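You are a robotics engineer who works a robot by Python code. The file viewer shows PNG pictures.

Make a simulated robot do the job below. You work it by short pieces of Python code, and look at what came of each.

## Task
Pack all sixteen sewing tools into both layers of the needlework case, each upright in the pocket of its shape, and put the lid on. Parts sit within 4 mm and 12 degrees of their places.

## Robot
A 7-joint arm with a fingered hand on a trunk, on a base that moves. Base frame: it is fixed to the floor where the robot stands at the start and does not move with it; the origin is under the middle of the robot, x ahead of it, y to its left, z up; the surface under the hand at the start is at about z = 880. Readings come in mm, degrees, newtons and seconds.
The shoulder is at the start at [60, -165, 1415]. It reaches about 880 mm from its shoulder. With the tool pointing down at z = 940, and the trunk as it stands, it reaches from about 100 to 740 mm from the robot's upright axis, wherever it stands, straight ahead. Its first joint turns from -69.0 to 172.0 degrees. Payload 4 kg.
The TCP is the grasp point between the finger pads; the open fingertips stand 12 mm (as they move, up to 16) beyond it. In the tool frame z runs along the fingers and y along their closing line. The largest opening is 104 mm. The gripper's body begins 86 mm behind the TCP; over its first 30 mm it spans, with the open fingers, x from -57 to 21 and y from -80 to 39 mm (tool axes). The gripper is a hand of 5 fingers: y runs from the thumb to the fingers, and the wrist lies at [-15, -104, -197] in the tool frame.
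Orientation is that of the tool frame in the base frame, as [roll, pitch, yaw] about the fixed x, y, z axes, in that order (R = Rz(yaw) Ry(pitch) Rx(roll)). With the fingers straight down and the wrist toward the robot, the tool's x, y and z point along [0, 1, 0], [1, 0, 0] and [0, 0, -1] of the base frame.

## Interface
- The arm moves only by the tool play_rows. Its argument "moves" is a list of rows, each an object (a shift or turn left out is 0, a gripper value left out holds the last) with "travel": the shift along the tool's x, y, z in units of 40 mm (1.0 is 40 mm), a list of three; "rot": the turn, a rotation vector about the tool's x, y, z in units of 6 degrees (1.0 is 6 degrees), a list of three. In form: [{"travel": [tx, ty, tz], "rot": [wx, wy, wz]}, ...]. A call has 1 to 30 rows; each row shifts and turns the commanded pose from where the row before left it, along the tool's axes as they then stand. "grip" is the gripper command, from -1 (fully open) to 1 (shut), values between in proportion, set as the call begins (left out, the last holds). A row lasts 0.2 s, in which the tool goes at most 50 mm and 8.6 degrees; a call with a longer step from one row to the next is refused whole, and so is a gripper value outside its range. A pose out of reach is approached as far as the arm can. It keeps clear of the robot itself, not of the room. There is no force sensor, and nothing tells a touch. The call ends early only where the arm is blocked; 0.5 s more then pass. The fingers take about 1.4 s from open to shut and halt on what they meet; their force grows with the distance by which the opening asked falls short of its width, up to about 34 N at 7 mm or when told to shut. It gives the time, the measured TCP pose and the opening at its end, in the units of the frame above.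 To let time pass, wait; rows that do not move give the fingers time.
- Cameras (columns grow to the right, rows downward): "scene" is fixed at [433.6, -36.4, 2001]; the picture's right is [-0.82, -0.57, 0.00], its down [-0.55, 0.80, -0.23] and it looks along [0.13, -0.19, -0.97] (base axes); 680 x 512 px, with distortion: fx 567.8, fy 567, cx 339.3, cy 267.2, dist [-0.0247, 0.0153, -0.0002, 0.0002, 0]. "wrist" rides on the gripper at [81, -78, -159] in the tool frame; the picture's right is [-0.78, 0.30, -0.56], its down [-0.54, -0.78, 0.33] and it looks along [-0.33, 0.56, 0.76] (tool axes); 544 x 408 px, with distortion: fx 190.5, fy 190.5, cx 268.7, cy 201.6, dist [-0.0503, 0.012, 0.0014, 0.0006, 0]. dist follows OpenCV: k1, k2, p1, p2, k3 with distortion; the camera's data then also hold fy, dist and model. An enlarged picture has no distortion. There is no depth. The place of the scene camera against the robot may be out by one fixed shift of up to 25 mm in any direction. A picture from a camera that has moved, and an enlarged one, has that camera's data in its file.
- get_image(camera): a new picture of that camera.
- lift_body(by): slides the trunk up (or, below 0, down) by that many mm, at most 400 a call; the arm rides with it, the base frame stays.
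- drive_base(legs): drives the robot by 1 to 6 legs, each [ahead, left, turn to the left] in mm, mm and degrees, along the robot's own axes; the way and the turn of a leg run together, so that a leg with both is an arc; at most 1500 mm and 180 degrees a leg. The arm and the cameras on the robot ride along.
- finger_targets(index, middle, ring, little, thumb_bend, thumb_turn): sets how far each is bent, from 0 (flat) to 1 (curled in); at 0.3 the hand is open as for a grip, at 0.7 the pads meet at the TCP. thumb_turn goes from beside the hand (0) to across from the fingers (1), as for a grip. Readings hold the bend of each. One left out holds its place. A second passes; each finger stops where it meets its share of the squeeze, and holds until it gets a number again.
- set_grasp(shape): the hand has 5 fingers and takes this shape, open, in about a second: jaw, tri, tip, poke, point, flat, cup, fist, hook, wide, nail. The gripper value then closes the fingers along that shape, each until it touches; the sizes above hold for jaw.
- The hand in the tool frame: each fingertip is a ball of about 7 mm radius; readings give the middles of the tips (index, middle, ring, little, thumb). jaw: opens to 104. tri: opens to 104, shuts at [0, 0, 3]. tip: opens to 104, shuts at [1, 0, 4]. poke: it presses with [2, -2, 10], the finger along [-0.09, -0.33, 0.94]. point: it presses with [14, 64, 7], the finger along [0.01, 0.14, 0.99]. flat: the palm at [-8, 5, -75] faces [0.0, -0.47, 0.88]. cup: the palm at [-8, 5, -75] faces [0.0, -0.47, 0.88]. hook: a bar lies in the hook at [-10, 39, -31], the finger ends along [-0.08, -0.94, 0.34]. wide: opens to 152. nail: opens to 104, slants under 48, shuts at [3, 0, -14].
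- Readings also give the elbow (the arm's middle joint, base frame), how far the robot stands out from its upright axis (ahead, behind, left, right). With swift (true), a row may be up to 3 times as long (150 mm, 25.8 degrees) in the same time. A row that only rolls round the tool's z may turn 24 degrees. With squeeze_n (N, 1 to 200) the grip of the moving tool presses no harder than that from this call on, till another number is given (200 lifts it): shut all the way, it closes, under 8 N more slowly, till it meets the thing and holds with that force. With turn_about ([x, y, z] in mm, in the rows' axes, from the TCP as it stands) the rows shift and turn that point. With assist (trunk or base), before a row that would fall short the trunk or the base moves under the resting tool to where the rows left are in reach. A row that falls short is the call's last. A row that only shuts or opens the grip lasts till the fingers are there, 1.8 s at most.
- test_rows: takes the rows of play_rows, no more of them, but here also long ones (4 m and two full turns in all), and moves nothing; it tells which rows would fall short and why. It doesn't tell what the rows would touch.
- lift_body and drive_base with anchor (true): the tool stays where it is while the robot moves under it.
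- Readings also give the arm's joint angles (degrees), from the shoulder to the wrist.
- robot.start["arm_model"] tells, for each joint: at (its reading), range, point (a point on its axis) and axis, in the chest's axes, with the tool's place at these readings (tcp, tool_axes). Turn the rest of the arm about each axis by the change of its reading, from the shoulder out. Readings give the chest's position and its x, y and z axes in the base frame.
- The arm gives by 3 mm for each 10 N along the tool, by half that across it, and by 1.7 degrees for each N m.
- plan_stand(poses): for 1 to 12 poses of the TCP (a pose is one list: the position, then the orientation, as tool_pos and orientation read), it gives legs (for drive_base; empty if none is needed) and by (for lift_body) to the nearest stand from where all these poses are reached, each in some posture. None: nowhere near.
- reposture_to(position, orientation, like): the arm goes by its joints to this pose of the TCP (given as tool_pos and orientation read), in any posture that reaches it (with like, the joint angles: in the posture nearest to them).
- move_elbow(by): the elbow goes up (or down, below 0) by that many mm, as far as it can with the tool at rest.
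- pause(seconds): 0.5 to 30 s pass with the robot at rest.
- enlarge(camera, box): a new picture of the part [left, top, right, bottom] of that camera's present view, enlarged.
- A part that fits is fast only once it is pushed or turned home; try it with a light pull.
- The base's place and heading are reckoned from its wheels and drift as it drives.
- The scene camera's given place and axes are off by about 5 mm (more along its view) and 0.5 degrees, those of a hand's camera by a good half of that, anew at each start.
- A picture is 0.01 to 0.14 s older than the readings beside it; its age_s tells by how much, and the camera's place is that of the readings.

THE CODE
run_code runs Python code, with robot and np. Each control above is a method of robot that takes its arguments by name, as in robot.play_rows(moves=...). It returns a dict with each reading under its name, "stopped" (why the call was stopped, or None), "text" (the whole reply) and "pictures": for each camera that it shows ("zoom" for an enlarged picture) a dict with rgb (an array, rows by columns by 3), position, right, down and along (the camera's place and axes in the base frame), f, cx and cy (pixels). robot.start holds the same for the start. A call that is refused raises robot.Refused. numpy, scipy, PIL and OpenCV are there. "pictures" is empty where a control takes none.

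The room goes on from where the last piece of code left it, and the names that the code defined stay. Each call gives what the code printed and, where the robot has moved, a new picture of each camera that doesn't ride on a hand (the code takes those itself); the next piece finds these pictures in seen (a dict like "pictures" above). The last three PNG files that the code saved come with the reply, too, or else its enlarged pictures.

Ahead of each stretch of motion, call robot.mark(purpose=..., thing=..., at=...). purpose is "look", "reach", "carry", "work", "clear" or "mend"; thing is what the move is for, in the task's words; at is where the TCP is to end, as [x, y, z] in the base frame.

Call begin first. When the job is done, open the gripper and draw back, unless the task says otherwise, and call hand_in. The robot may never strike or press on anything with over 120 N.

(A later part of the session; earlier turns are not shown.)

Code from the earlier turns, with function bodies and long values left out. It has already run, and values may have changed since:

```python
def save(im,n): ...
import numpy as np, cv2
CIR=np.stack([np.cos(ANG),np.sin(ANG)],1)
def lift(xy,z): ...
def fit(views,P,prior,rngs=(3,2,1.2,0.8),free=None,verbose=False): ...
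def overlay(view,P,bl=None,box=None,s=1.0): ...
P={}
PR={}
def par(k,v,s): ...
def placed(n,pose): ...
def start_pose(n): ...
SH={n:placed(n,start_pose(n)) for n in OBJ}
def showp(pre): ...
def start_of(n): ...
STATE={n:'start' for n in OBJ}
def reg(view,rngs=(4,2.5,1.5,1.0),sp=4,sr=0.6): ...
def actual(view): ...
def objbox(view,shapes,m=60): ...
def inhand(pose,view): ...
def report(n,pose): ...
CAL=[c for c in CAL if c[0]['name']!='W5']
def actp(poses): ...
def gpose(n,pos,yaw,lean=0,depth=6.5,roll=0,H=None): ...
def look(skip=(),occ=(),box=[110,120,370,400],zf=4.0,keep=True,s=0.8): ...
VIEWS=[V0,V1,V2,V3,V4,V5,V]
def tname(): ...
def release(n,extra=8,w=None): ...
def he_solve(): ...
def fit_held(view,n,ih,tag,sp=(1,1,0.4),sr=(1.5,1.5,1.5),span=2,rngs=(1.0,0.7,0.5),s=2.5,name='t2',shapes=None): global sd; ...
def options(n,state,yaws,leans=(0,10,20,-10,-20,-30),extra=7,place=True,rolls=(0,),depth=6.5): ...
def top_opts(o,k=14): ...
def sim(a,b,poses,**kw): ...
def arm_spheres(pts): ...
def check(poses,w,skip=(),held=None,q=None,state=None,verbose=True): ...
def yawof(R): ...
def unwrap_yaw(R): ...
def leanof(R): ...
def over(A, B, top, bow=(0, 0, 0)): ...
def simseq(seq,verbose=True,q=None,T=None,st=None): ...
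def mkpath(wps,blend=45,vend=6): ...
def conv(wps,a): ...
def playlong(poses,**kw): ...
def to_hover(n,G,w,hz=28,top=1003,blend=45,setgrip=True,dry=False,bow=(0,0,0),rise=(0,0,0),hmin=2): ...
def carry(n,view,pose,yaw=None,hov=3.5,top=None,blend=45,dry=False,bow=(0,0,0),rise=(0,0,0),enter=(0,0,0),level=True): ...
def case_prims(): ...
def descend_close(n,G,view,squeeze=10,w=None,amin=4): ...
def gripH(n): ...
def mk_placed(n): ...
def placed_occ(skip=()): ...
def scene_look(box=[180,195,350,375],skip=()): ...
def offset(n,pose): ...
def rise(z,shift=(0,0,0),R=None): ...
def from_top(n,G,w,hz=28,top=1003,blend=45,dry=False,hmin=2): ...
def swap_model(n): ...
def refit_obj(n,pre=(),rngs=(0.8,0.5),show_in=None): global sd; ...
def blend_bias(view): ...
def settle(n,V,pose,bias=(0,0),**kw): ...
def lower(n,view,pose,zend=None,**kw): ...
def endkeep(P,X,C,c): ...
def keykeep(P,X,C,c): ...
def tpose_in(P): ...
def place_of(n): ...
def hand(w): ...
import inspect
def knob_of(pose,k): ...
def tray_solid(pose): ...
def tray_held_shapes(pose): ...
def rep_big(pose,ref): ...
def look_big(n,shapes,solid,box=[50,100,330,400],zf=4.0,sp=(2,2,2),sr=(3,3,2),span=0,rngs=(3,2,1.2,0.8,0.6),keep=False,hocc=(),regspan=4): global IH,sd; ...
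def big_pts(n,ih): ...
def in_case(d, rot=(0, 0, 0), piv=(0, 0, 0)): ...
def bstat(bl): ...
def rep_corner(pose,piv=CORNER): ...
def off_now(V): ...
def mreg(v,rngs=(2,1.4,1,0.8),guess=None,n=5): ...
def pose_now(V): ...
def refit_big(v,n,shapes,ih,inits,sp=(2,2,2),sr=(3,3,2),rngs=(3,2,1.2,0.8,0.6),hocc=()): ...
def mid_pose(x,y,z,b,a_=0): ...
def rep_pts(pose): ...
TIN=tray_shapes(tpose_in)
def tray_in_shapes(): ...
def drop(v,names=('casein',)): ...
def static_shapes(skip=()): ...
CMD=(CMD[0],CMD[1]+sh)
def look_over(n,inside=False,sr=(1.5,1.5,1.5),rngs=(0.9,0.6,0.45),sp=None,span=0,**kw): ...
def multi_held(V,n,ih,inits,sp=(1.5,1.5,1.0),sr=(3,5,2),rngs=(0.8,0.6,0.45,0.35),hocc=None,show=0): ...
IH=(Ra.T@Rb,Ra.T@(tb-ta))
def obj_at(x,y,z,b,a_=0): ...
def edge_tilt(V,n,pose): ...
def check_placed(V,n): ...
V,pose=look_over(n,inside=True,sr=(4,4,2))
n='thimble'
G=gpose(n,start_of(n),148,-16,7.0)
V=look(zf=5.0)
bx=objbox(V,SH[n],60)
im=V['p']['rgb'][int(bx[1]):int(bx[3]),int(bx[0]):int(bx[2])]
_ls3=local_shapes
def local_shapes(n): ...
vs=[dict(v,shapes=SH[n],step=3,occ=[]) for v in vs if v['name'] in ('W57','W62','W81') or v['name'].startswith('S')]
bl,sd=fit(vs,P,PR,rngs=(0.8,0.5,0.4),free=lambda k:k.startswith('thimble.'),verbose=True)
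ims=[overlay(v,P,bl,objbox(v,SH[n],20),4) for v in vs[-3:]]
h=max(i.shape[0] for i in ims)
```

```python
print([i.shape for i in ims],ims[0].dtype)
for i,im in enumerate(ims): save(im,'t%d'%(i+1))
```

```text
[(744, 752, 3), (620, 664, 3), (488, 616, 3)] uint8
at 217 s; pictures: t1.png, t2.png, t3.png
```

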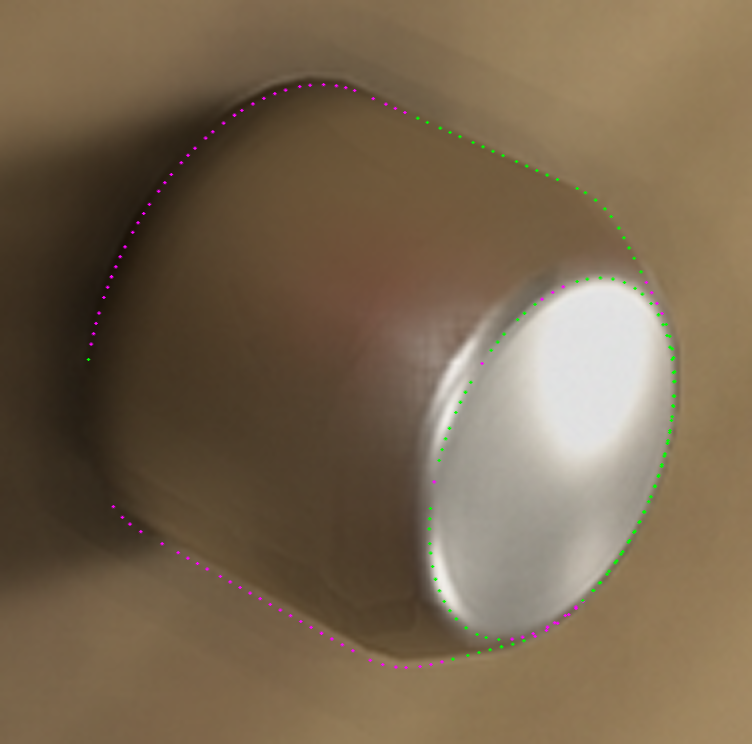

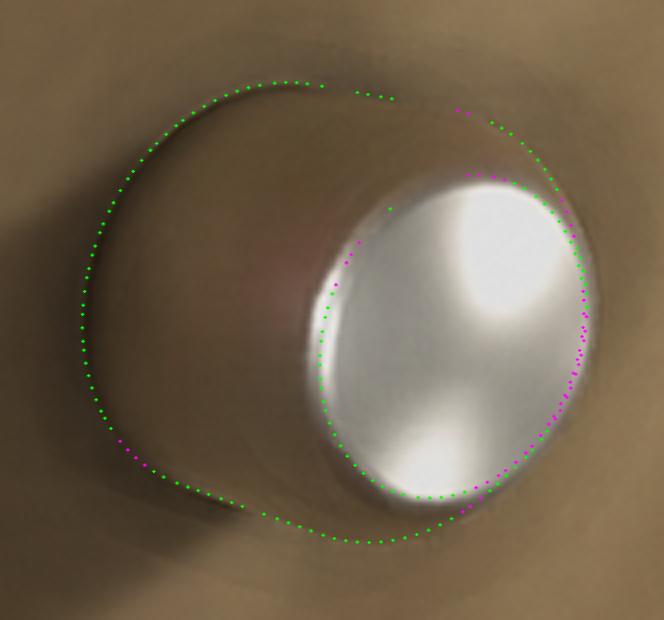

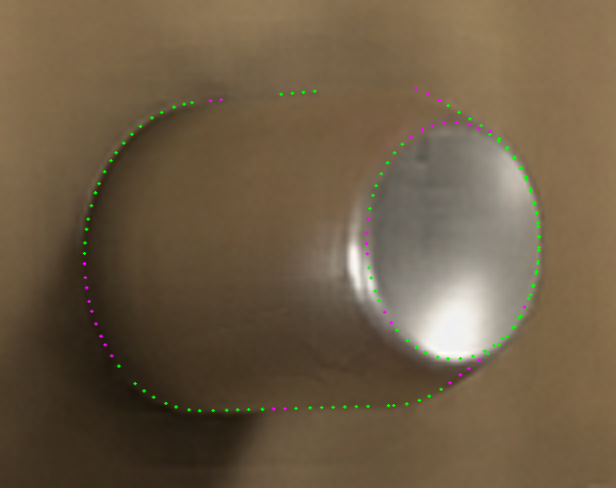

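```python
P['thimble.H']=21.7
def look_grip(n,span=3.2,sr=(1,1,4)):
    global IH
    R0_,t0_=start_pose(n)(P); v=look([n],occ=SH[n],zf=5.0,s=0.6); v['occ']=placed_occ()
    Ra,ta=actual(v); ih=(Ra.T@R0_,Ra.T@(t0_-ta)); v['hocc']=[s for s in v['shapes'] if s.solid]
    pose,shp=fit_held(v,n,ih,tname(),sp=(3,3,0.3),sr=sr,span=span,rngs=(1.0,0.7,0.5))
    IH=inhand(pose,v); Ro,to=pose(P); print('in hand: bottom',IH[1].round(1),'centre at pad height',(IH[1]+IH[0][:,2]*(gripH(n)-6)).round(1),'tilt',np.degrees([-Ro[1,2],Ro[0,2]]).round(1),'dz',round(to[2]-P['zb'],1))
    return v,pose
G=gpose(n,start_of(n),148,-16,7.2)
descend_close(n,G,V,squeeze=8)
V,pose=look_grip(n)
```

```text
n=3 hand (7.1, 'board', 2) arm (45.6, 'handle', 2) held  jm 48 ikerr 0.0 q [ -1.  25.   7.  91.  12. -55.  -5.] elbow [ 383. -260. 1107.]
t 217.7 stop None pos [666.4  61.9 909. ] err [-2.2  2.   1.2] [-0.02 -0.23  0.37] w 34.5 tips [-0.2, 24.0, 3.6] [0.0, -26.3, 3.0]
   q [-1.7, 24.4, 7.1, 91.9, 11.3, -55.0, -4.9] elbow [384.9, -264.5, 1106.2] chest [83.9, -172.3, 1416.0]
t 219.0 stop None pos [666.4  61.7 909.3] err [-2.2  1.8  1.5] [-0.02 -0.23  0.57] w 13.5 tips [1.0, 11.2, 4.1] [-0.3, -17.3, 2.9]
   q [-1.7, 24.4, 7.1, 92.0, 11.3, -55.0, -4.9] elbow [384.9, -264.5, 1106.2] chest [83.9, -172.4, 1416.0]
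W82 704 med 0.17 in 0.85
W82 [ 1.39  0.34  0.81 -0.05  0.03  0.03]
actual [666.99  61.91 908.95] minus predicted [-0.03  1.27  0.08] minus cmd [-1.6   2.03  1.18] [-0.09 -0.3   0.65]
coarse [ 5.96 -0.   -1.2   0.    0.  ]
W82 117 med 0.26 in 0.97
c86.x=-0.4±0.3 | c86.y=-1.1±0.1 | c86.z=0.1±0.3 | c86.a=0.8±0.5 | c86.b=-0.2±0.5 | c86.c=0.0±3.8
in hand: bottom [ 5.6 -0.8 23.1] centre at pad height [ 1.1 -1.   8. ] tilt [ 0.8 -0.2] dz 0.1
at 219 s; pictures: scene, t1.png, t2.png
```

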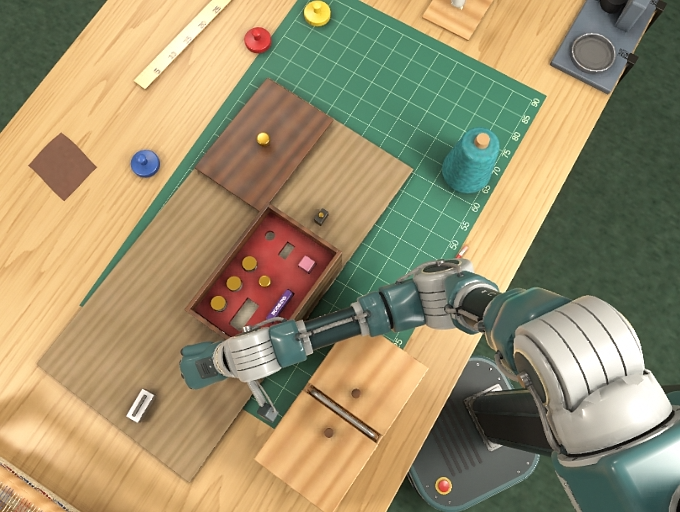

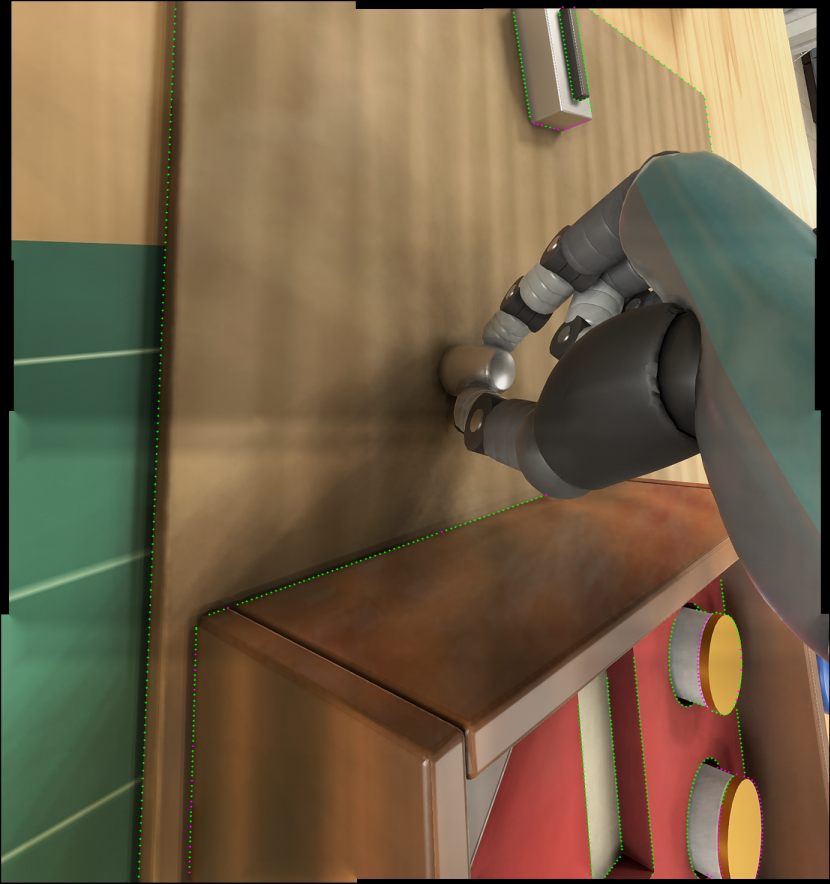

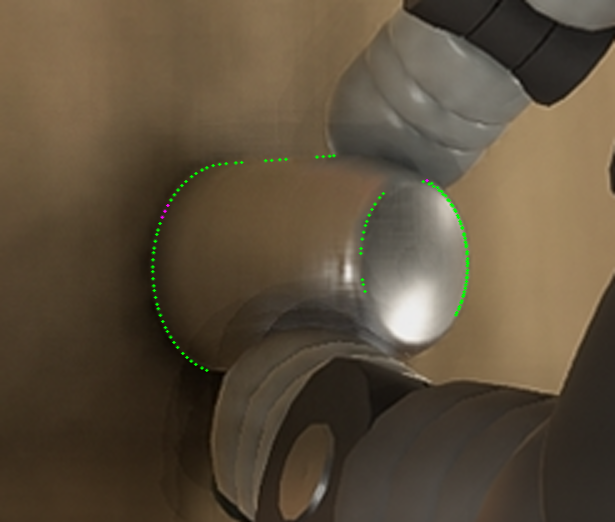

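```python
print(top_opts(options(n,STATE,range(138,162,3),leans=(-16,),depth=7.2),8))
carry(n,V,pose,yaw=148,level=False)
V,pose=look_over(n,sr=(1.5,1.5,1),sp=(1,1,0.3))
```

```text
141/-16/0:10.3wall 144/-16/0:11.5wall 147/-16/0:10.6wall 150/-16/0:9.5wall 138/-16/0:8.8wall 153/-16/0:8.5wall 156/-16/0:7.6wall 159/-16/0:6.7wall
n=13 hand (14.0, 'wall', 12) arm (53.2, 'handle', 0) held (20.8, 'wall', 12) jm 30 ikerr 0.0 q [-35.  33.  42.  98.  51. -49. -33.] elbow [ 354. -424. 1181.]
t 222.2 stop None pos [ 723.5 -198.2  967.3] err [ 1.3 -0.6  1.9] [ 0.25 -0.17  0.23] w 13.4 tips [1.0, 11.2, 4.1] [0.1, -16.1, 2.4]
   q [-33.3, 31.9, 42.9, 99.6, 49.3, -51.3, -33.7] elbow [346.8, -418.2, 1169.3] chest [84.3, -175.9, 1414.2]
W83 1010 med 0.41 in 0.81
W83 [-0.59  0.04  0.07 -0.03 -0.03 -0.  ]
actual [ 721.07 -198.24  965.7 ] minus predicted [ 0.19 -0.39 -0.61] minus cmd [-1.14 -0.6   0.28] [ 0.12 -0.31  0.44]
W83 127 med 0.44 in 0.91
c87.x=-0.4±0.3 | c87.y=0.6±0.1 | c87.z=0.3±0.3 | c87.a=1.6±0.4 | c87.b=1.1±0.6 | c87.c=-0.0±1.0
thimble bottom - pocket floor [-0.34  0.52 13.23] tilt [2.4 0.8] yaw -
at 222 s; pictures: scene, t1.png, t2.png
```

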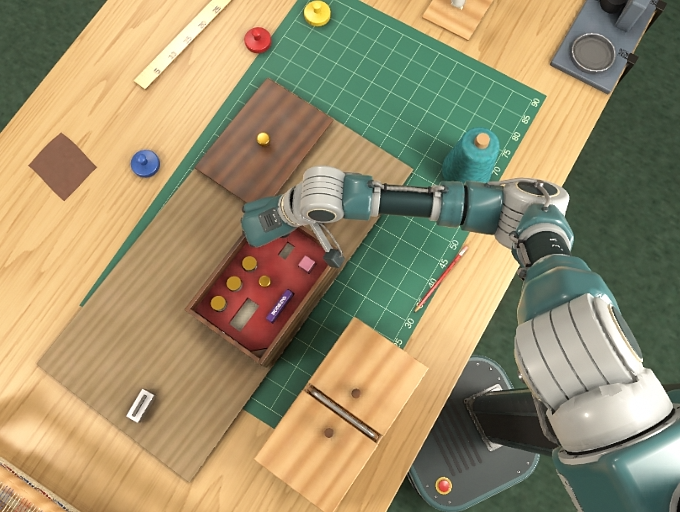

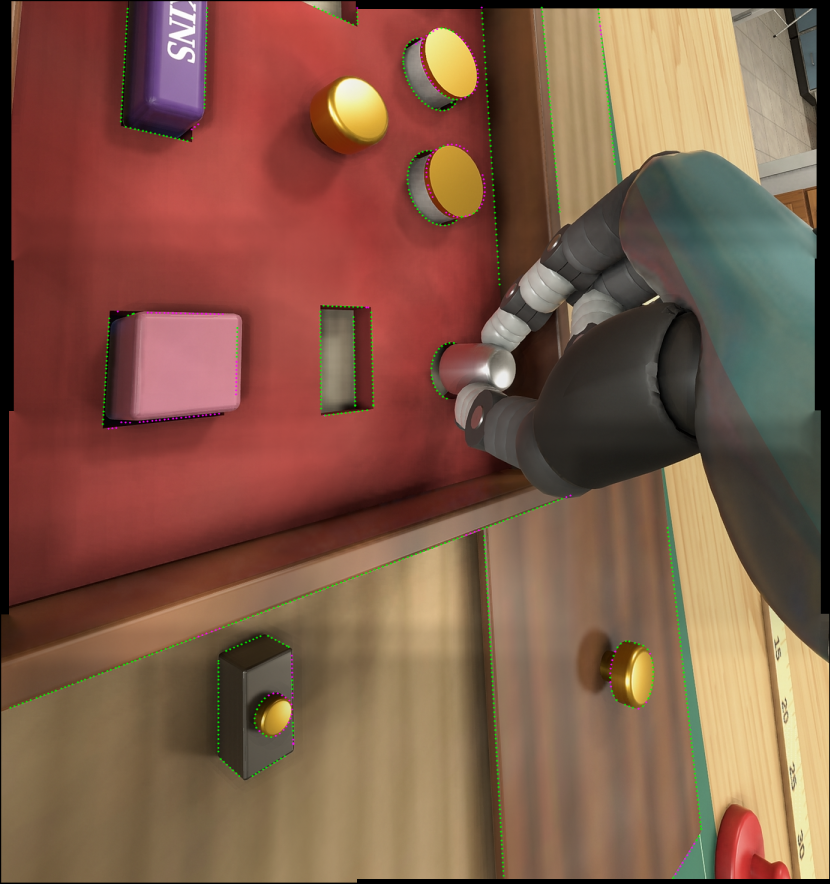

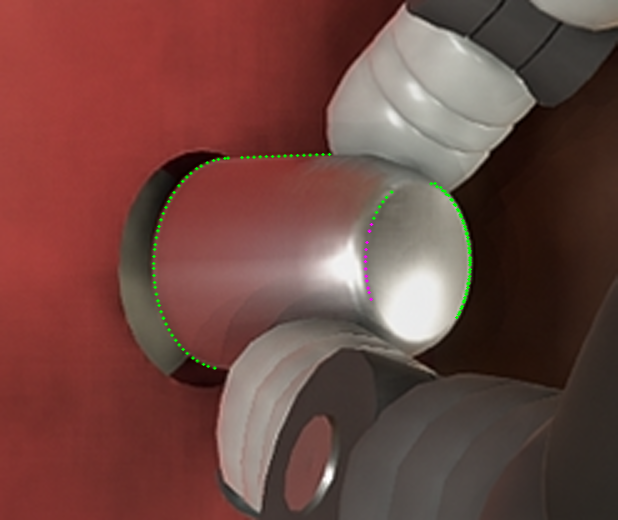

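```python
def tray_reg(V,n,pose):
    ih=inhand(pose,V); occ=[s for s in V['shapes'] if s.solid]+placed(n,pose)
    Vt=dict(V,shapes=[s for s in tray_in_shapes() if s.name!='tk'],occ=occ+[s for s in TIN if s.name=='tk'],step=4)
    bl=reg(Vt,(0.8,0.6,0.45)); a=actual(V); Ro,to=a[0]@ih[0],a[0]@ih[1]+a[1]; p2=lambda P:(Ro,to); report(n,p2); print('off',(a[1]-CMD[1]).round(2)); return p2
pose=tray_reg(V,n,pose)
d=offset(n,pose)
if np.linalg.norm(d[:2])<1.0:
    lower(n,V,pose,bias=blend_bias(V))
    V,pose=look_over(n,inside=True,sr=(3,3,1),sp=(1,1,0.6))
```

```text
W83 506 med 0.08 in 1.0
W83 [-0.24 -0.11  0.7  -0.03  0.16 -0.  ]
thimble bottom - pocket floor [-0.48  0.35 13.4 ] tilt [2.4 0.9] yaw -
off [-1.2  -0.77  0.45]
zs [12.6 10.9  9.2  6.3  3.3]
n=5 hand (13.3, 'wall', 4) arm (134.1, 'wall', 4) held  jm 33 ikerr 0.0 q [-32.  32.  42.  97.  50. -50. -35.] elbow [ 350. -418. 1169.]
t 223.5 stop None pos [ 721.4 -199.1  956.9] err [-1.3 -0.8  1.6] [ 0.25 -0.17  0.23] w 12.0 tips [0.8, 11.9, 3.6] [0.9, -15.4, 2.5]
   q [-32.8, 31.5, 42.0, 98.2, 49.2, -50.0, -34.5] elbow [347.6, -416.1, 1167.3] chest [84.2, -175.9, 1414.2]
W84 994 med 0.44 in 0.8
W84 [ 0.28 -0.1  -1.49 -0.11 -0.05  0.02]
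actual [ 721.41 -197.96  956.23] minus predicted [-0.03  0.65  0.04] minus cmd [-1.33  0.32  0.88] [ 0.12 -0.34  0.49]
W84 69 med 0.13 in 1.0
c88.x=0.1±0.6 | c88.y=0.6±0.1 | c88.z=0.0±0.5 | c88.a=-1.0±0.9 | c88.b=-1.6±0.7 | c88.c=-0.0±1.0
thimble bottom - pocket floor [0.47 1.27 3.79] tilt [ 1.4 -0.9] yaw -
at 224 s; pictures: scene, t1.png, t2.png
```

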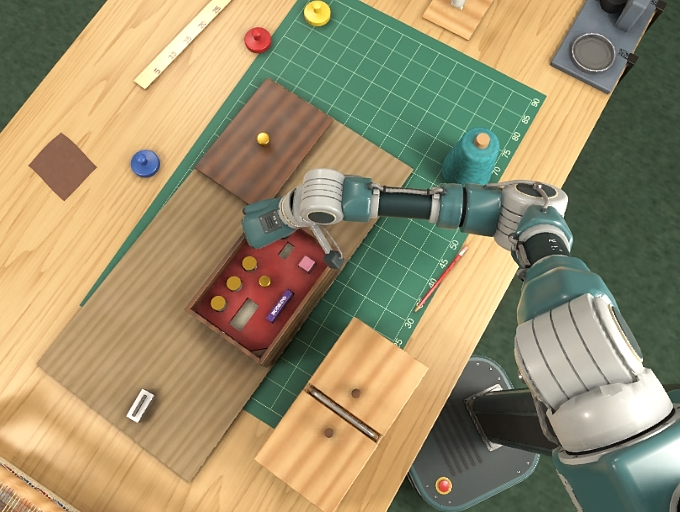

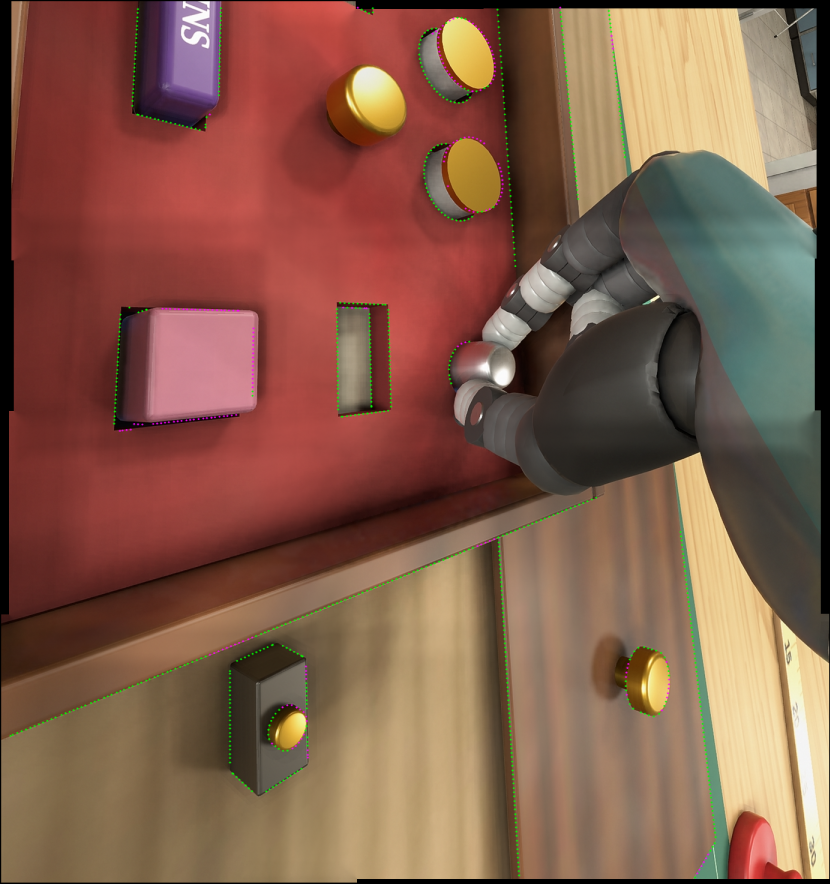

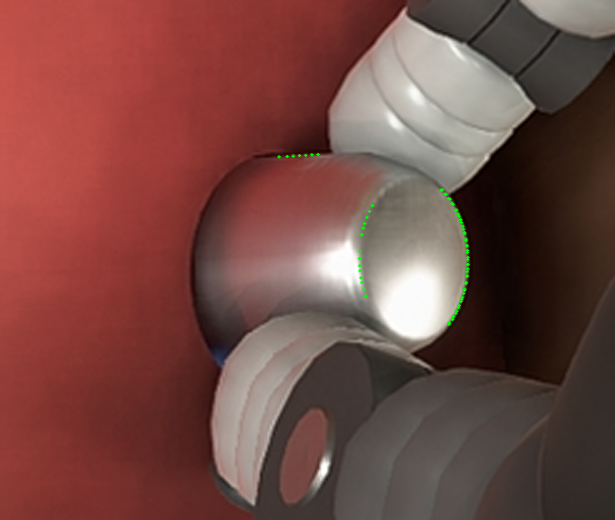

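```python
assert check(actp([CMD]),30)[0][0]>3
release(n,w=18,extra=12)
n='btn'; G=gpose(n,start_of(n),90+P[n+'.t'],0,5.4)
to_hover(n,G,30,setgrip=False)
V=look(zf=5.0)
```

```text
n=1 hand (10.2, 'wall', 0) arm (134.4, 'wall', 0) held  jm 34 ikerr 0.0 q [-32.  32.  42.  97.  49. -50. -35.] elbow [ 350. -418. 1168.]
t 225.2 stop None pos [ 721.5 -199.2  957.1] err [-1.2 -0.9  1.8] [ 0.25 -0.17  0.23] w 28.8 tips [0.4, 22.0, 4.3] [0.0, -23.3, 3.7]
   q [-32.8, 31.5, 42.0, 98.3, 49.2, -50.1, -34.5] elbow [347.6, -416.1, 1167.3] chest [84.2, -175.9, 1414.2]
n=13 hand (8.5, 'thimble', 0) arm (131.4, 'wall', 12) held  jm 30 ikerr 0.0 q [-27.  10.  58. 104.  23. -60.   9.] elbow [ 250. -365. 1115.]
t 228.5 stop None pos [ 675.7 -301.1  935.5] err [ 0.3 -0.5  0.4] [ 0.27 -0.11  0.29] w 28.8 tips [0.4, 22.0, 4.3] [0.0, -23.3, 3.7]
   q [-27.3, 10.7, 58.1, 104.2, 22.9, -59.9, 9.6] elbow [251.6, -362.8, 1116.0] chest [84.7, -174.7, 1413.8]
W85 909 med 0.52 in 0.72
W85 [-2.07 -2.02 -1.73  0.1  -0.    0.01]
actual [ 672.88 -300.68  935.09] minus predicted [ 1.68  0.18 -0.04] minus cmd [-2.51 -0.09  0.04] [ 0.26 -0.2   0.38]
at 228 s; pictures: scene, t1.png
```

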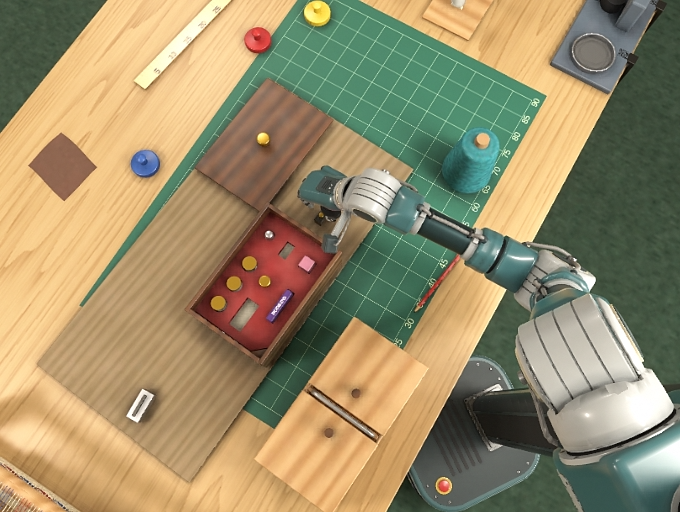

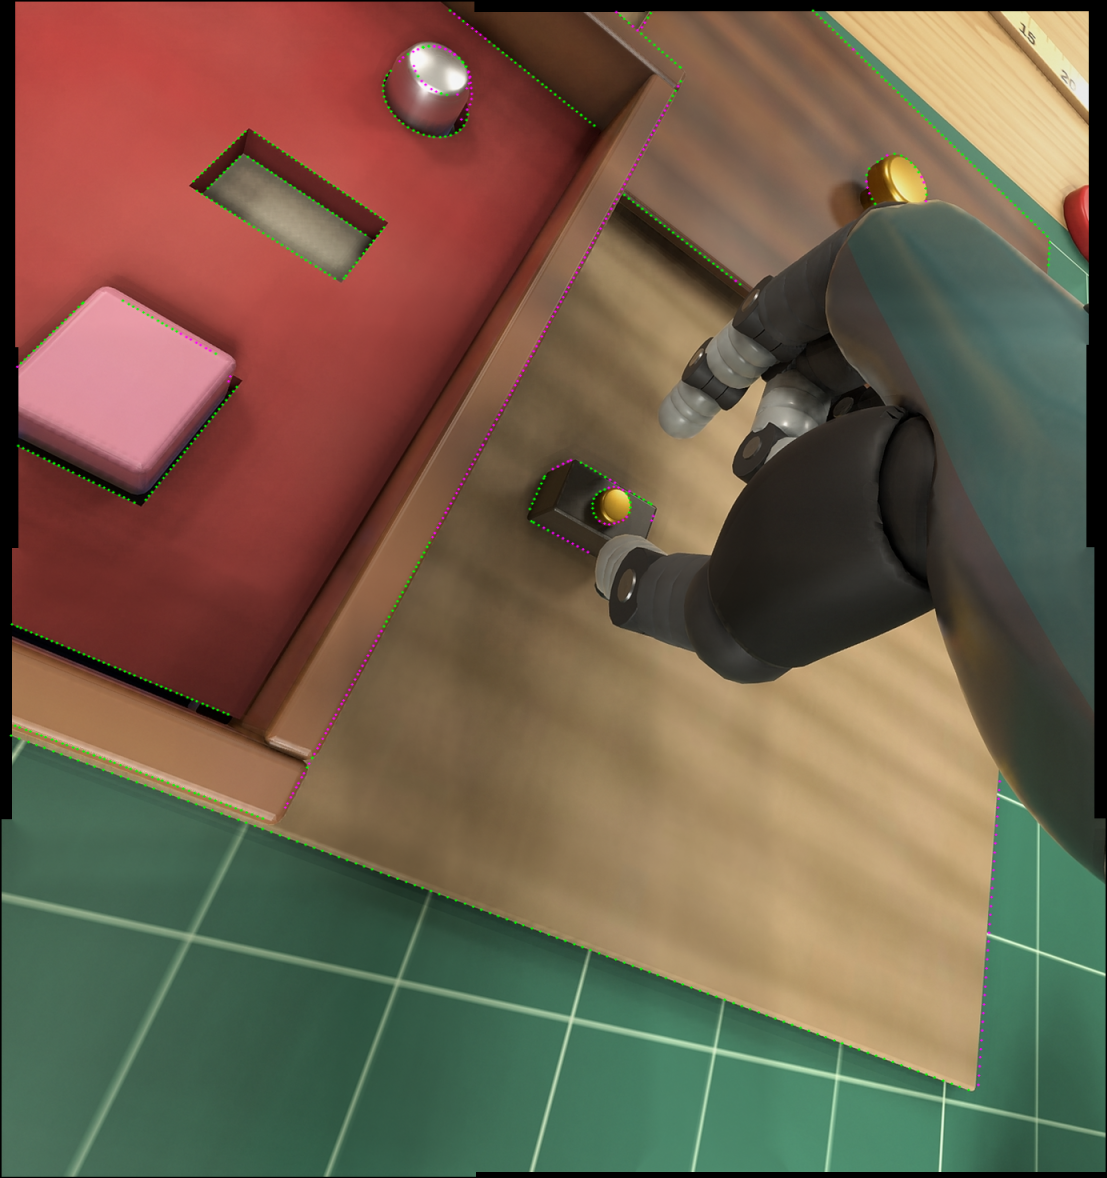

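```python
rec=[v for v,c in CAL if int(v['name'][1:])>=56]; print([v['name'] for v in rec])
use=[v for v in rec if v['name'] in ('W56','W59','W64','W68','W75','W77','W79','W81','W83','W85')]
for v in use:
    drop(v,('casein','tk'))
    for k in 'xyz': PR[v['name']+'.'+k]=(0,3)
    for k in 'abc': PR[v['name']+'.'+k]=(0,0.25)
names=[v['name']+'.' for v in use]; old={k:P[k] for k in ('case.x','case.y','case.t','trin.x','trin.y','trin.t','trin.z')}
import time; t0=time.time()
free=lambda k:k.startswith(tuple(names)) or k in old or (k.startswith(('qsp','qpink','qbod','qthim')) and not k.endswith('.z')) or k.startswith(('btn.','bt.'))
bl,sd=fit(use,P,PR,rngs=(1.0,0.6),free=free,verbose=True); print(time.time()-t0)
print({k:(round(old[k],2),round(P[k],2)) for k in old}); showp('btn'); showp('bt')
for q in ('qspA','qspB','qspC','qpink','qbodkins','qthimble'): showp(q)
print(actual(V)[1]-CMD[1]); save(cv2.resize(overlay(V,P,bl),None,fx=0.8,fy=0.8,interpolation=cv2.INTER_AREA),'t1')
```

```text
['W56', 'W57', 'W58', 'W59', 'W60', 'W62', 'W63', 'W64', 'W66', 'W67', 'W68', 'W70', 'W73', 'W74', 'W75', 'W77', 'W78', 'W79', 'W81', 'W82', 'W83', 'W85']
W56 1022 med 0.21 in 0.92
W59 1101 med 0.19 in 0.93
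W64 959 med 0.22 in 0.88
W68 842 med 0.19 in 0.97
W75 1210 med 0.15 in 0.91
W77 699 med 0.2 in 0.91
W79 1201 med 0.16 in 0.96
W81 982 med 0.18 in 0.9
W83 1049 med 0.31 in 0.86
W85 916 med 0.45 in 0.79
9.18526554107666
{'case.x': (np.float64(670.03), np.float64(670.06)), 'case.y': (np.float64(-118.62), np.float64(-118.47)), 'case.t': (np.float64(0.71), np.float64(0.74)), 'trin.x': (0.39, np.float64(0.41)), 'trin.y': (-0.76, np.float64(-0.77)), 'trin.t': (np.float64(0.58), np.float64(0.59)), 'trin.z': (0.39, np.float64(0.42))}
btn.x=671.9±0.1 | btn.y=-298.8±0.1 | btn.W=15.8±0.2 | btn.H=18.6±0.2 | btn.t=1.9±0.2 | btn.L=30.0±0.1 | btn.r=1.0±0.2
bt.W=9.9±0.1 | bt.H=23.2±0.2
qspA.x=-1.1±0.1 | qspA.y=-0.8±0.1 | qspA.t=0.0±2.4 | qspA.z=0.0
qspB.x=-0.6±0.1 | qspB.y=-0.2±0.1 | qspB.t=0.0±2.3 | qspB.z=0.0
qspC.x=0.7±0.1 | qspC.y=-0.4±0.1 | qspC.t=-0.7±2.2 | qspC.z=0.0
qpink.x=0.1±0.0 | qpink.y=0.1±0.0 | qpink.t=-0.1±0.2 | qpink.z=0.0
qbodkins.x=1.0±0.0 | qbodkins.y=1.0±0.1 | qbodkins.t=0.3±0.1 | qbodkins.z=0.0
qthimble.x=0.4±0.1 | qthimble.y=1.0±0.1 | qthimble.t=-0.0±2.5 | qthimble.z=0.0
[-2.44448024  0.06055329  0.18817666]
at 228 s; pictures: t1.png
```

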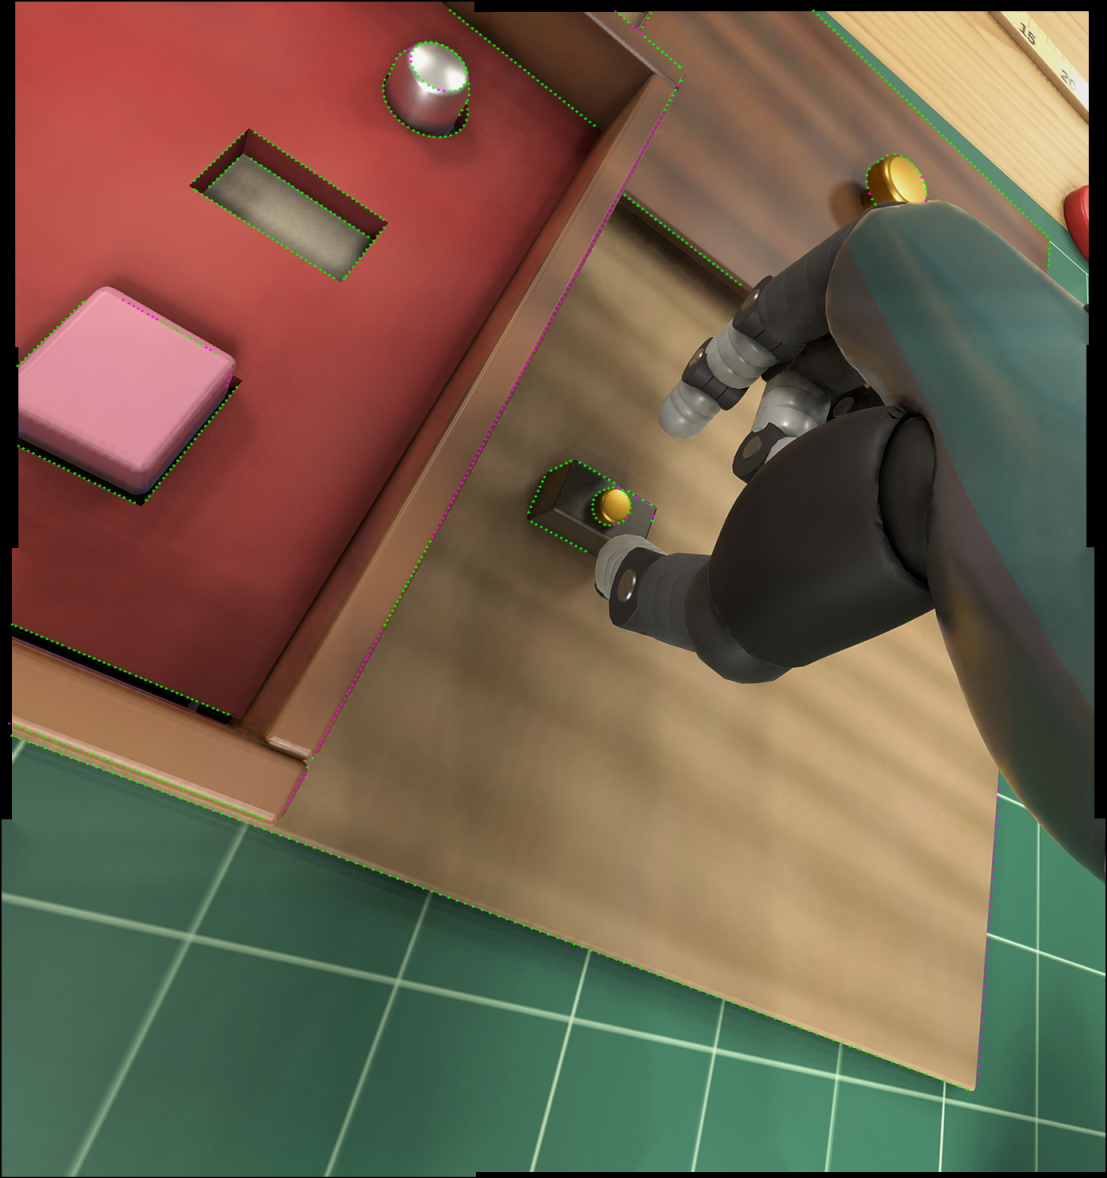

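```python
P['qpink.x']=0.9
G=gpose(n,start_of(n),90+P[n+'.t'],0,5.6)
descend_close(n,G,V,squeeze=8)
V,pose=look_grip(n)
```

```text
n=3 hand (5.5, 'board', 2) arm (105.9, 'wall', 2) held  jm 33 ikerr 0.0 q [-26.  10.  57. 100.  22. -56.   9.] elbow [ 249. -358. 1111.]
t 229.3 stop None pos [ 674.7 -301.3  909.1] err [ 1.1 -0.3  2.2] [ 0.31 -0.14  0.33] w 28.8 tips [0.4, 22.0, 4.3] [0.0, -23.3, 3.7]
   q [-26.5, 9.7, 56.8, 100.2, 22.1, -55.5, 8.4] elbow [250.4, -358.5, 1109.5] chest [84.6, -174.6, 1413.8]
t 231.4 stop None pos [ 674.8 -301.4  909.2] err [ 1.2 -0.4  2.3] [ 0.31 -0.14  0.33] w 10.3 tips [1.2, 10.7, 4.3] [0.4, -14.2, 2.1]
   q [-26.5, 9.7, 56.8, 100.2, 22.1, -55.4, 8.4] elbow [250.4, -358.5, 1109.5] chest [84.5, -174.6, 1413.8]
W86 778 med 0.38 in 0.81
W86 [-2.92 -2.32 -2.05  0.27 -0.09 -0.06]
actual [ 670.97 -301.08  907.14] minus predicted [ 0.66 -0.11  0.02] minus cmd [-2.58 -0.12  0.24] [ 0.44 -0.26  0.39]
coarse [ 5.87 -1.6  -0.    0.    0.  ]
W86 112 med 0.25 in 0.93
c89.x=-1.7±0.2 | c89.y=0.1±0.1 | c89.z=0.2±0.3 | c89.a=0.7±0.4 | c89.b=0.2±0.5 | c89.c=2.0±0.4
in hand: bottom [ 2.5 -0.7 21.9] centre at pad height [ 2.4 -0.6  9.3] tilt [0.7 0.2] dz 0.2
at 231 s; pictures: scene, t1.png, t2.png
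```

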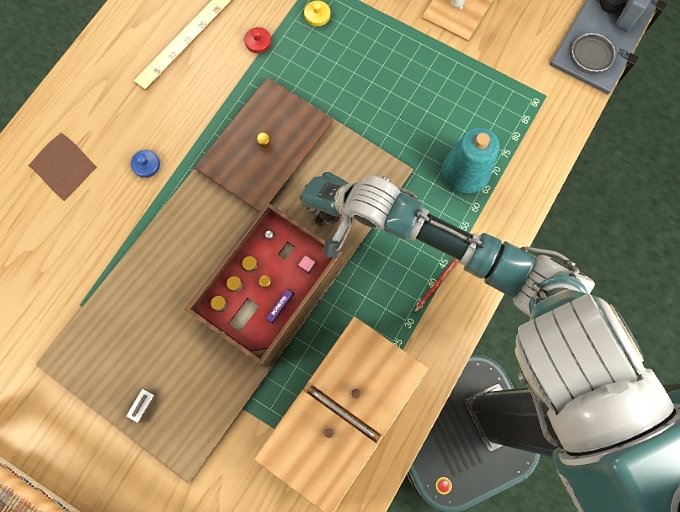

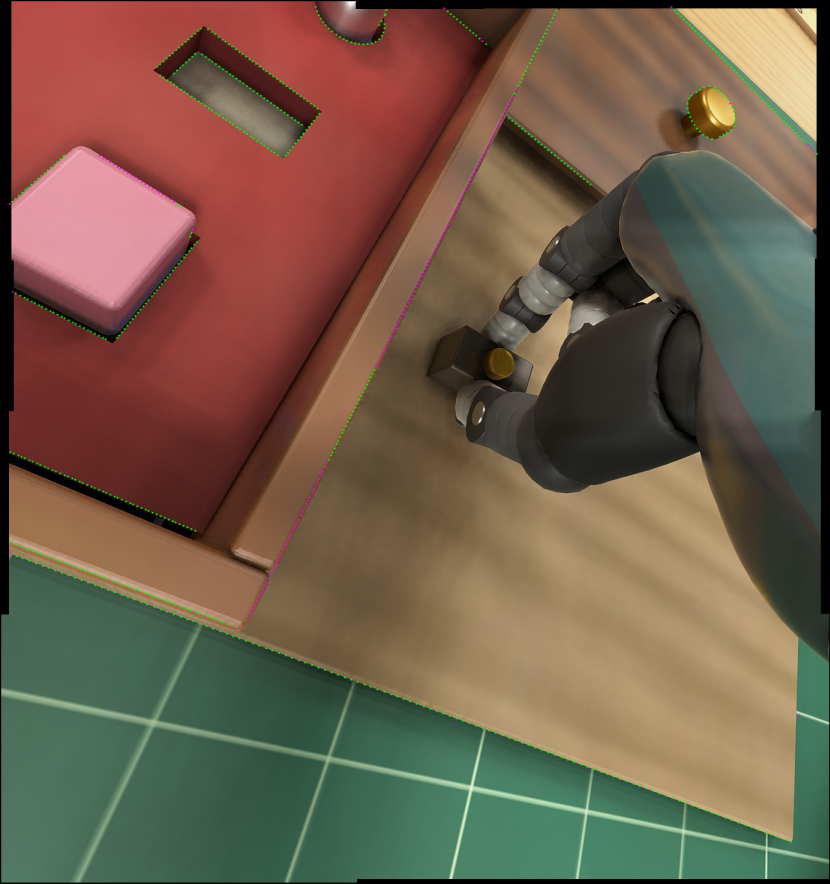

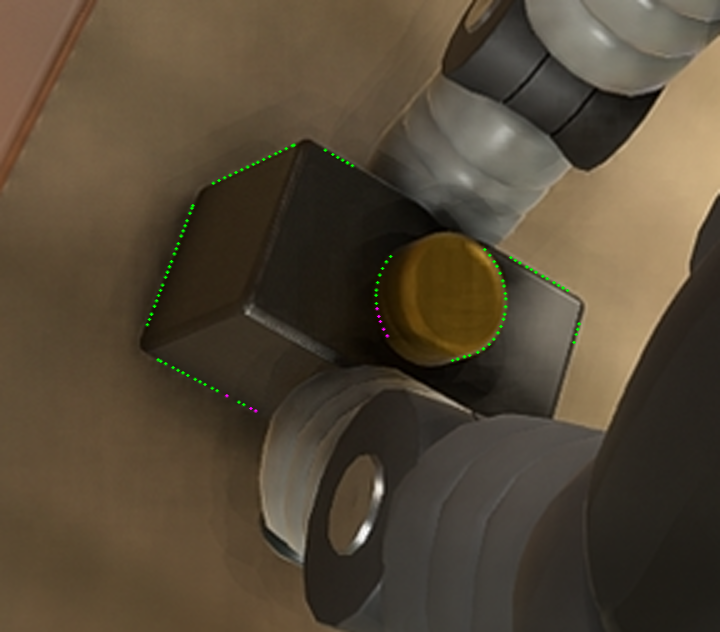

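```python
carry(n,V,pose,level=False)
V,pose=look_over(n,sr=(1.5,1.5,1.5),sp=(1,1,0.3))
pose=tray_reg(V,n,pose)
```

```text
n=9 hand (14.6, 'thimble', 8) arm (118.4, 'wall', 0) held (22.0, 'wall', 5) jm 27 ikerr 0.0 q [-18.  11.  47. 111.   7. -71.  24.] elbow [ 279. -318. 1095.]
t 233.6 stop None pos [ 681.9 -196.4  964.7] err [0.7 0.1 0.5] [-0.04 -0.29  0.26] w 10.3 tips [1.2, 10.7, 4.3] [0.4, -14.2, 2.1]
   q [-19.8, 12.9, 45.4, 111.1, 7.3, -70.6, 26.7] elbow [284.3, -330.5, 1098.5] chest [83.3, -173.6, 1414.6]
W87 1133 med 0.21 in 0.86
W87 [-2.24 -0.07 -0.04  0.08  0.02  0.03]
actual [ 679.28 -195.72  964.38] minus predicted [ 1.41  0.21 -0.08] minus cmd [-1.89  0.83  0.16] [-0.08 -0.25  0.41]
W87 115 med 0.18 in 0.97
c90.x=-0.2±0.1 | c90.y=0.2±0.1 | c90.z=0.0±0.3 | c90.a=-0.1±0.4 | c90.b=0.2±0.5 | c90.c=-0.8±0.4
btn bottom - pocket floor [ 1.27  0.34 13.44] tilt [0.5 0.3] yaw -0.8
W87 818 med 0.09 in 1.0
W87 [-2.12 -0.12  0.06  0.08  0.06  0.04]
btn bottom - pocket floor [ 1.28  0.31 13.48] tilt [0.5 0.3] yaw -0.8
off [-1.86  0.81  0.21]
at 234 s; pictures: scene, t1.png, t2.png
```

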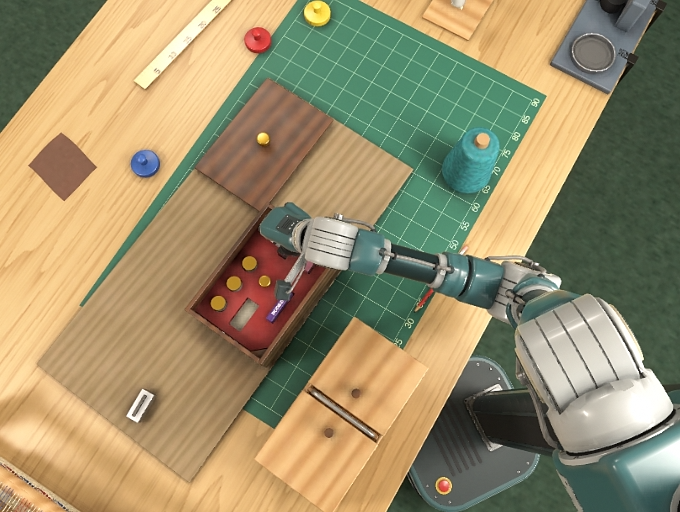

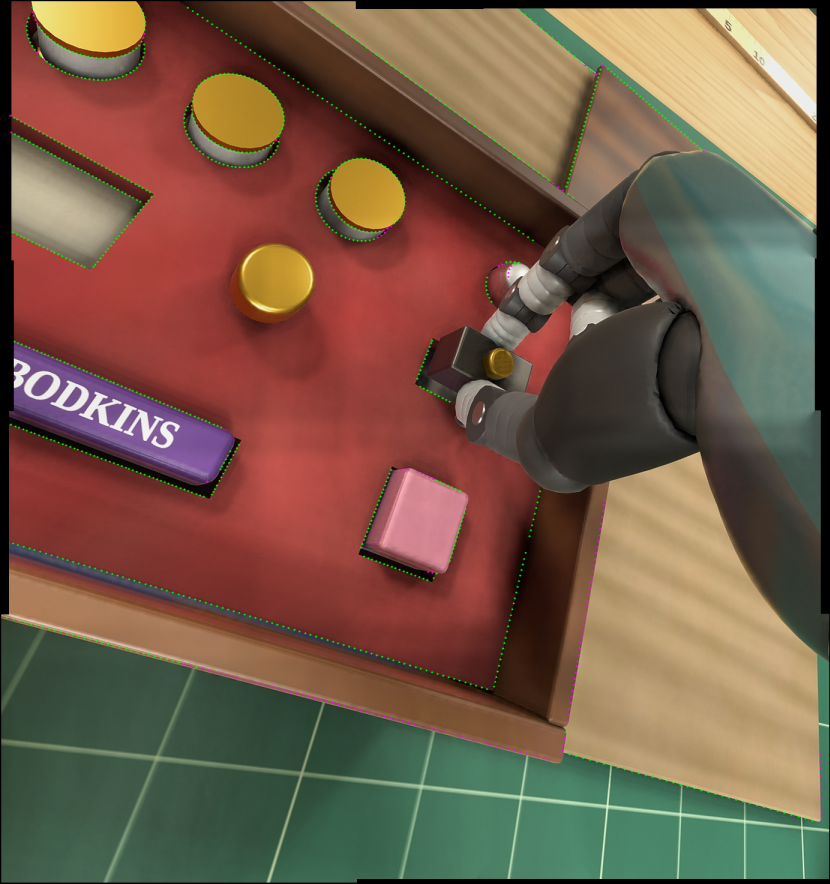

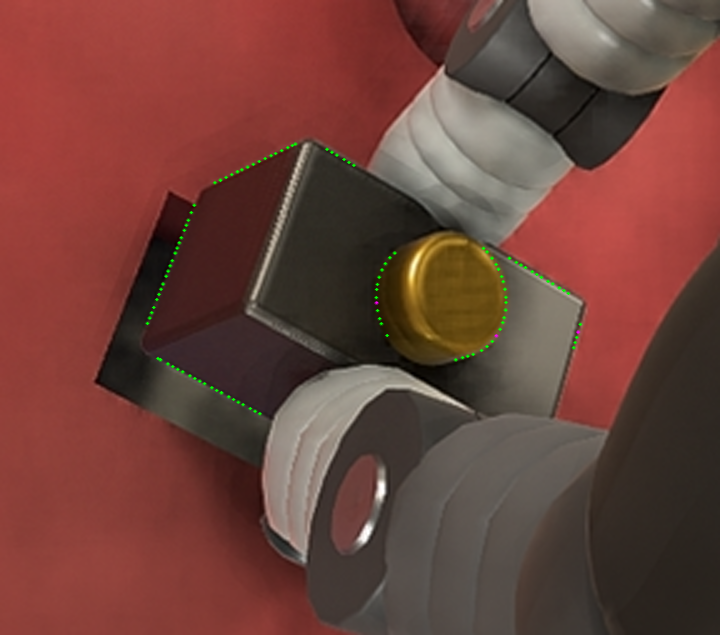

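```python
V,pose=settle(n,V,pose)
```

```text
n=3 hand (12.8, 'thimble', 2) arm (139.9, 'sewbox', 2) held  jm 34 ikerr 0.0 q [-20.  13.  45. 110.   8. -70.  26.] elbow [ 282. -333. 1102.]
t 234.6 stop None pos [ 680.4 -196.6  962.5] err [-0.   0.2  0.7] [-0.04 -0.19  0.12] w 10.3 tips [1.2, 10.7, 4.3] [0.4, -14.2, 2.1]
   q [-20.1, 12.8, 45.3, 111.0, 7.7, -70.1, 26.3] elbow [280.1, -332.5, 1100.4] chest [83.3, -173.8, 1414.6]
W88 1130 med 0.21 in 0.87
W88 [-2.18 -1.42 -0.47  0.01 -0.04  0.04]
actual [ 677.85 -195.56  962.28] minus predicted [0.21 0.56 0.23] minus cmd [-2.57  1.21  0.46] [-0.04 -0.23  0.3 ]
W88 115 med 0.17 in 0.95
c91.x=0.0±0.2 | c91.y=-0.0±0.1 | c91.z=-0.0±0.3 | c91.a=-0.1±0.3 | c91.b=0.1±0.4 | c91.c=-0.0±0.3
btn bottom - pocket floor [-0.2   0.49 11.3 ] tilt [0.5 0.4] yaw -0.3
zs [10.8  9.2  6.9  4.6]
n=4 hand (9.1, 'thimble', 3) arm (135.4, 'sewbox', 3) held  jm 34 ikerr 0.0 q [-20.  13.  45. 109.   8. -69.  26.] elbow [ 280. -332. 1101.]
t 235.9 stop None pos [ 680.7 -196.8  956.2] err [-0.   0.2  1.1] [-0.04 -0.19 -0.01] w 10.4 tips [1.2, 10.7, 4.3] [0.4, -14.2, 2.1]
   q [-20.1, 12.5, 45.2, 110.0, 7.4, -68.9, 26.2] elbow [280.8, -330.9, 1099.6] chest [83.2, -173.8, 1414.6]
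W89 1119 med 0.19 in 0.88
W89 [-2.15 -1.15 -2.01 -0.05  0.03  0.04]
actual [ 677.6  -196.82  954.82] minus predicted [-0.39 -0.62 -0.62] minus cmd [-3.14  0.14 -0.31] [-0.08 -0.18  0.15]
W89 73 med 0.25 in 0.93
c92.x=0.1±0.5 | c92.y=0.1±0.4 | c92.z=-0.3±0.7 | c92.a=1.2±0.7 | c92.b=0.1±1.0 | c92.c=0.7±0.5
btn bottom - pocket floor [-0.36 -0.52  3.59] tilt [1.6 0.6] yaw 0.4
at 236 s; pictures: scene, t1.png, t2.png
```

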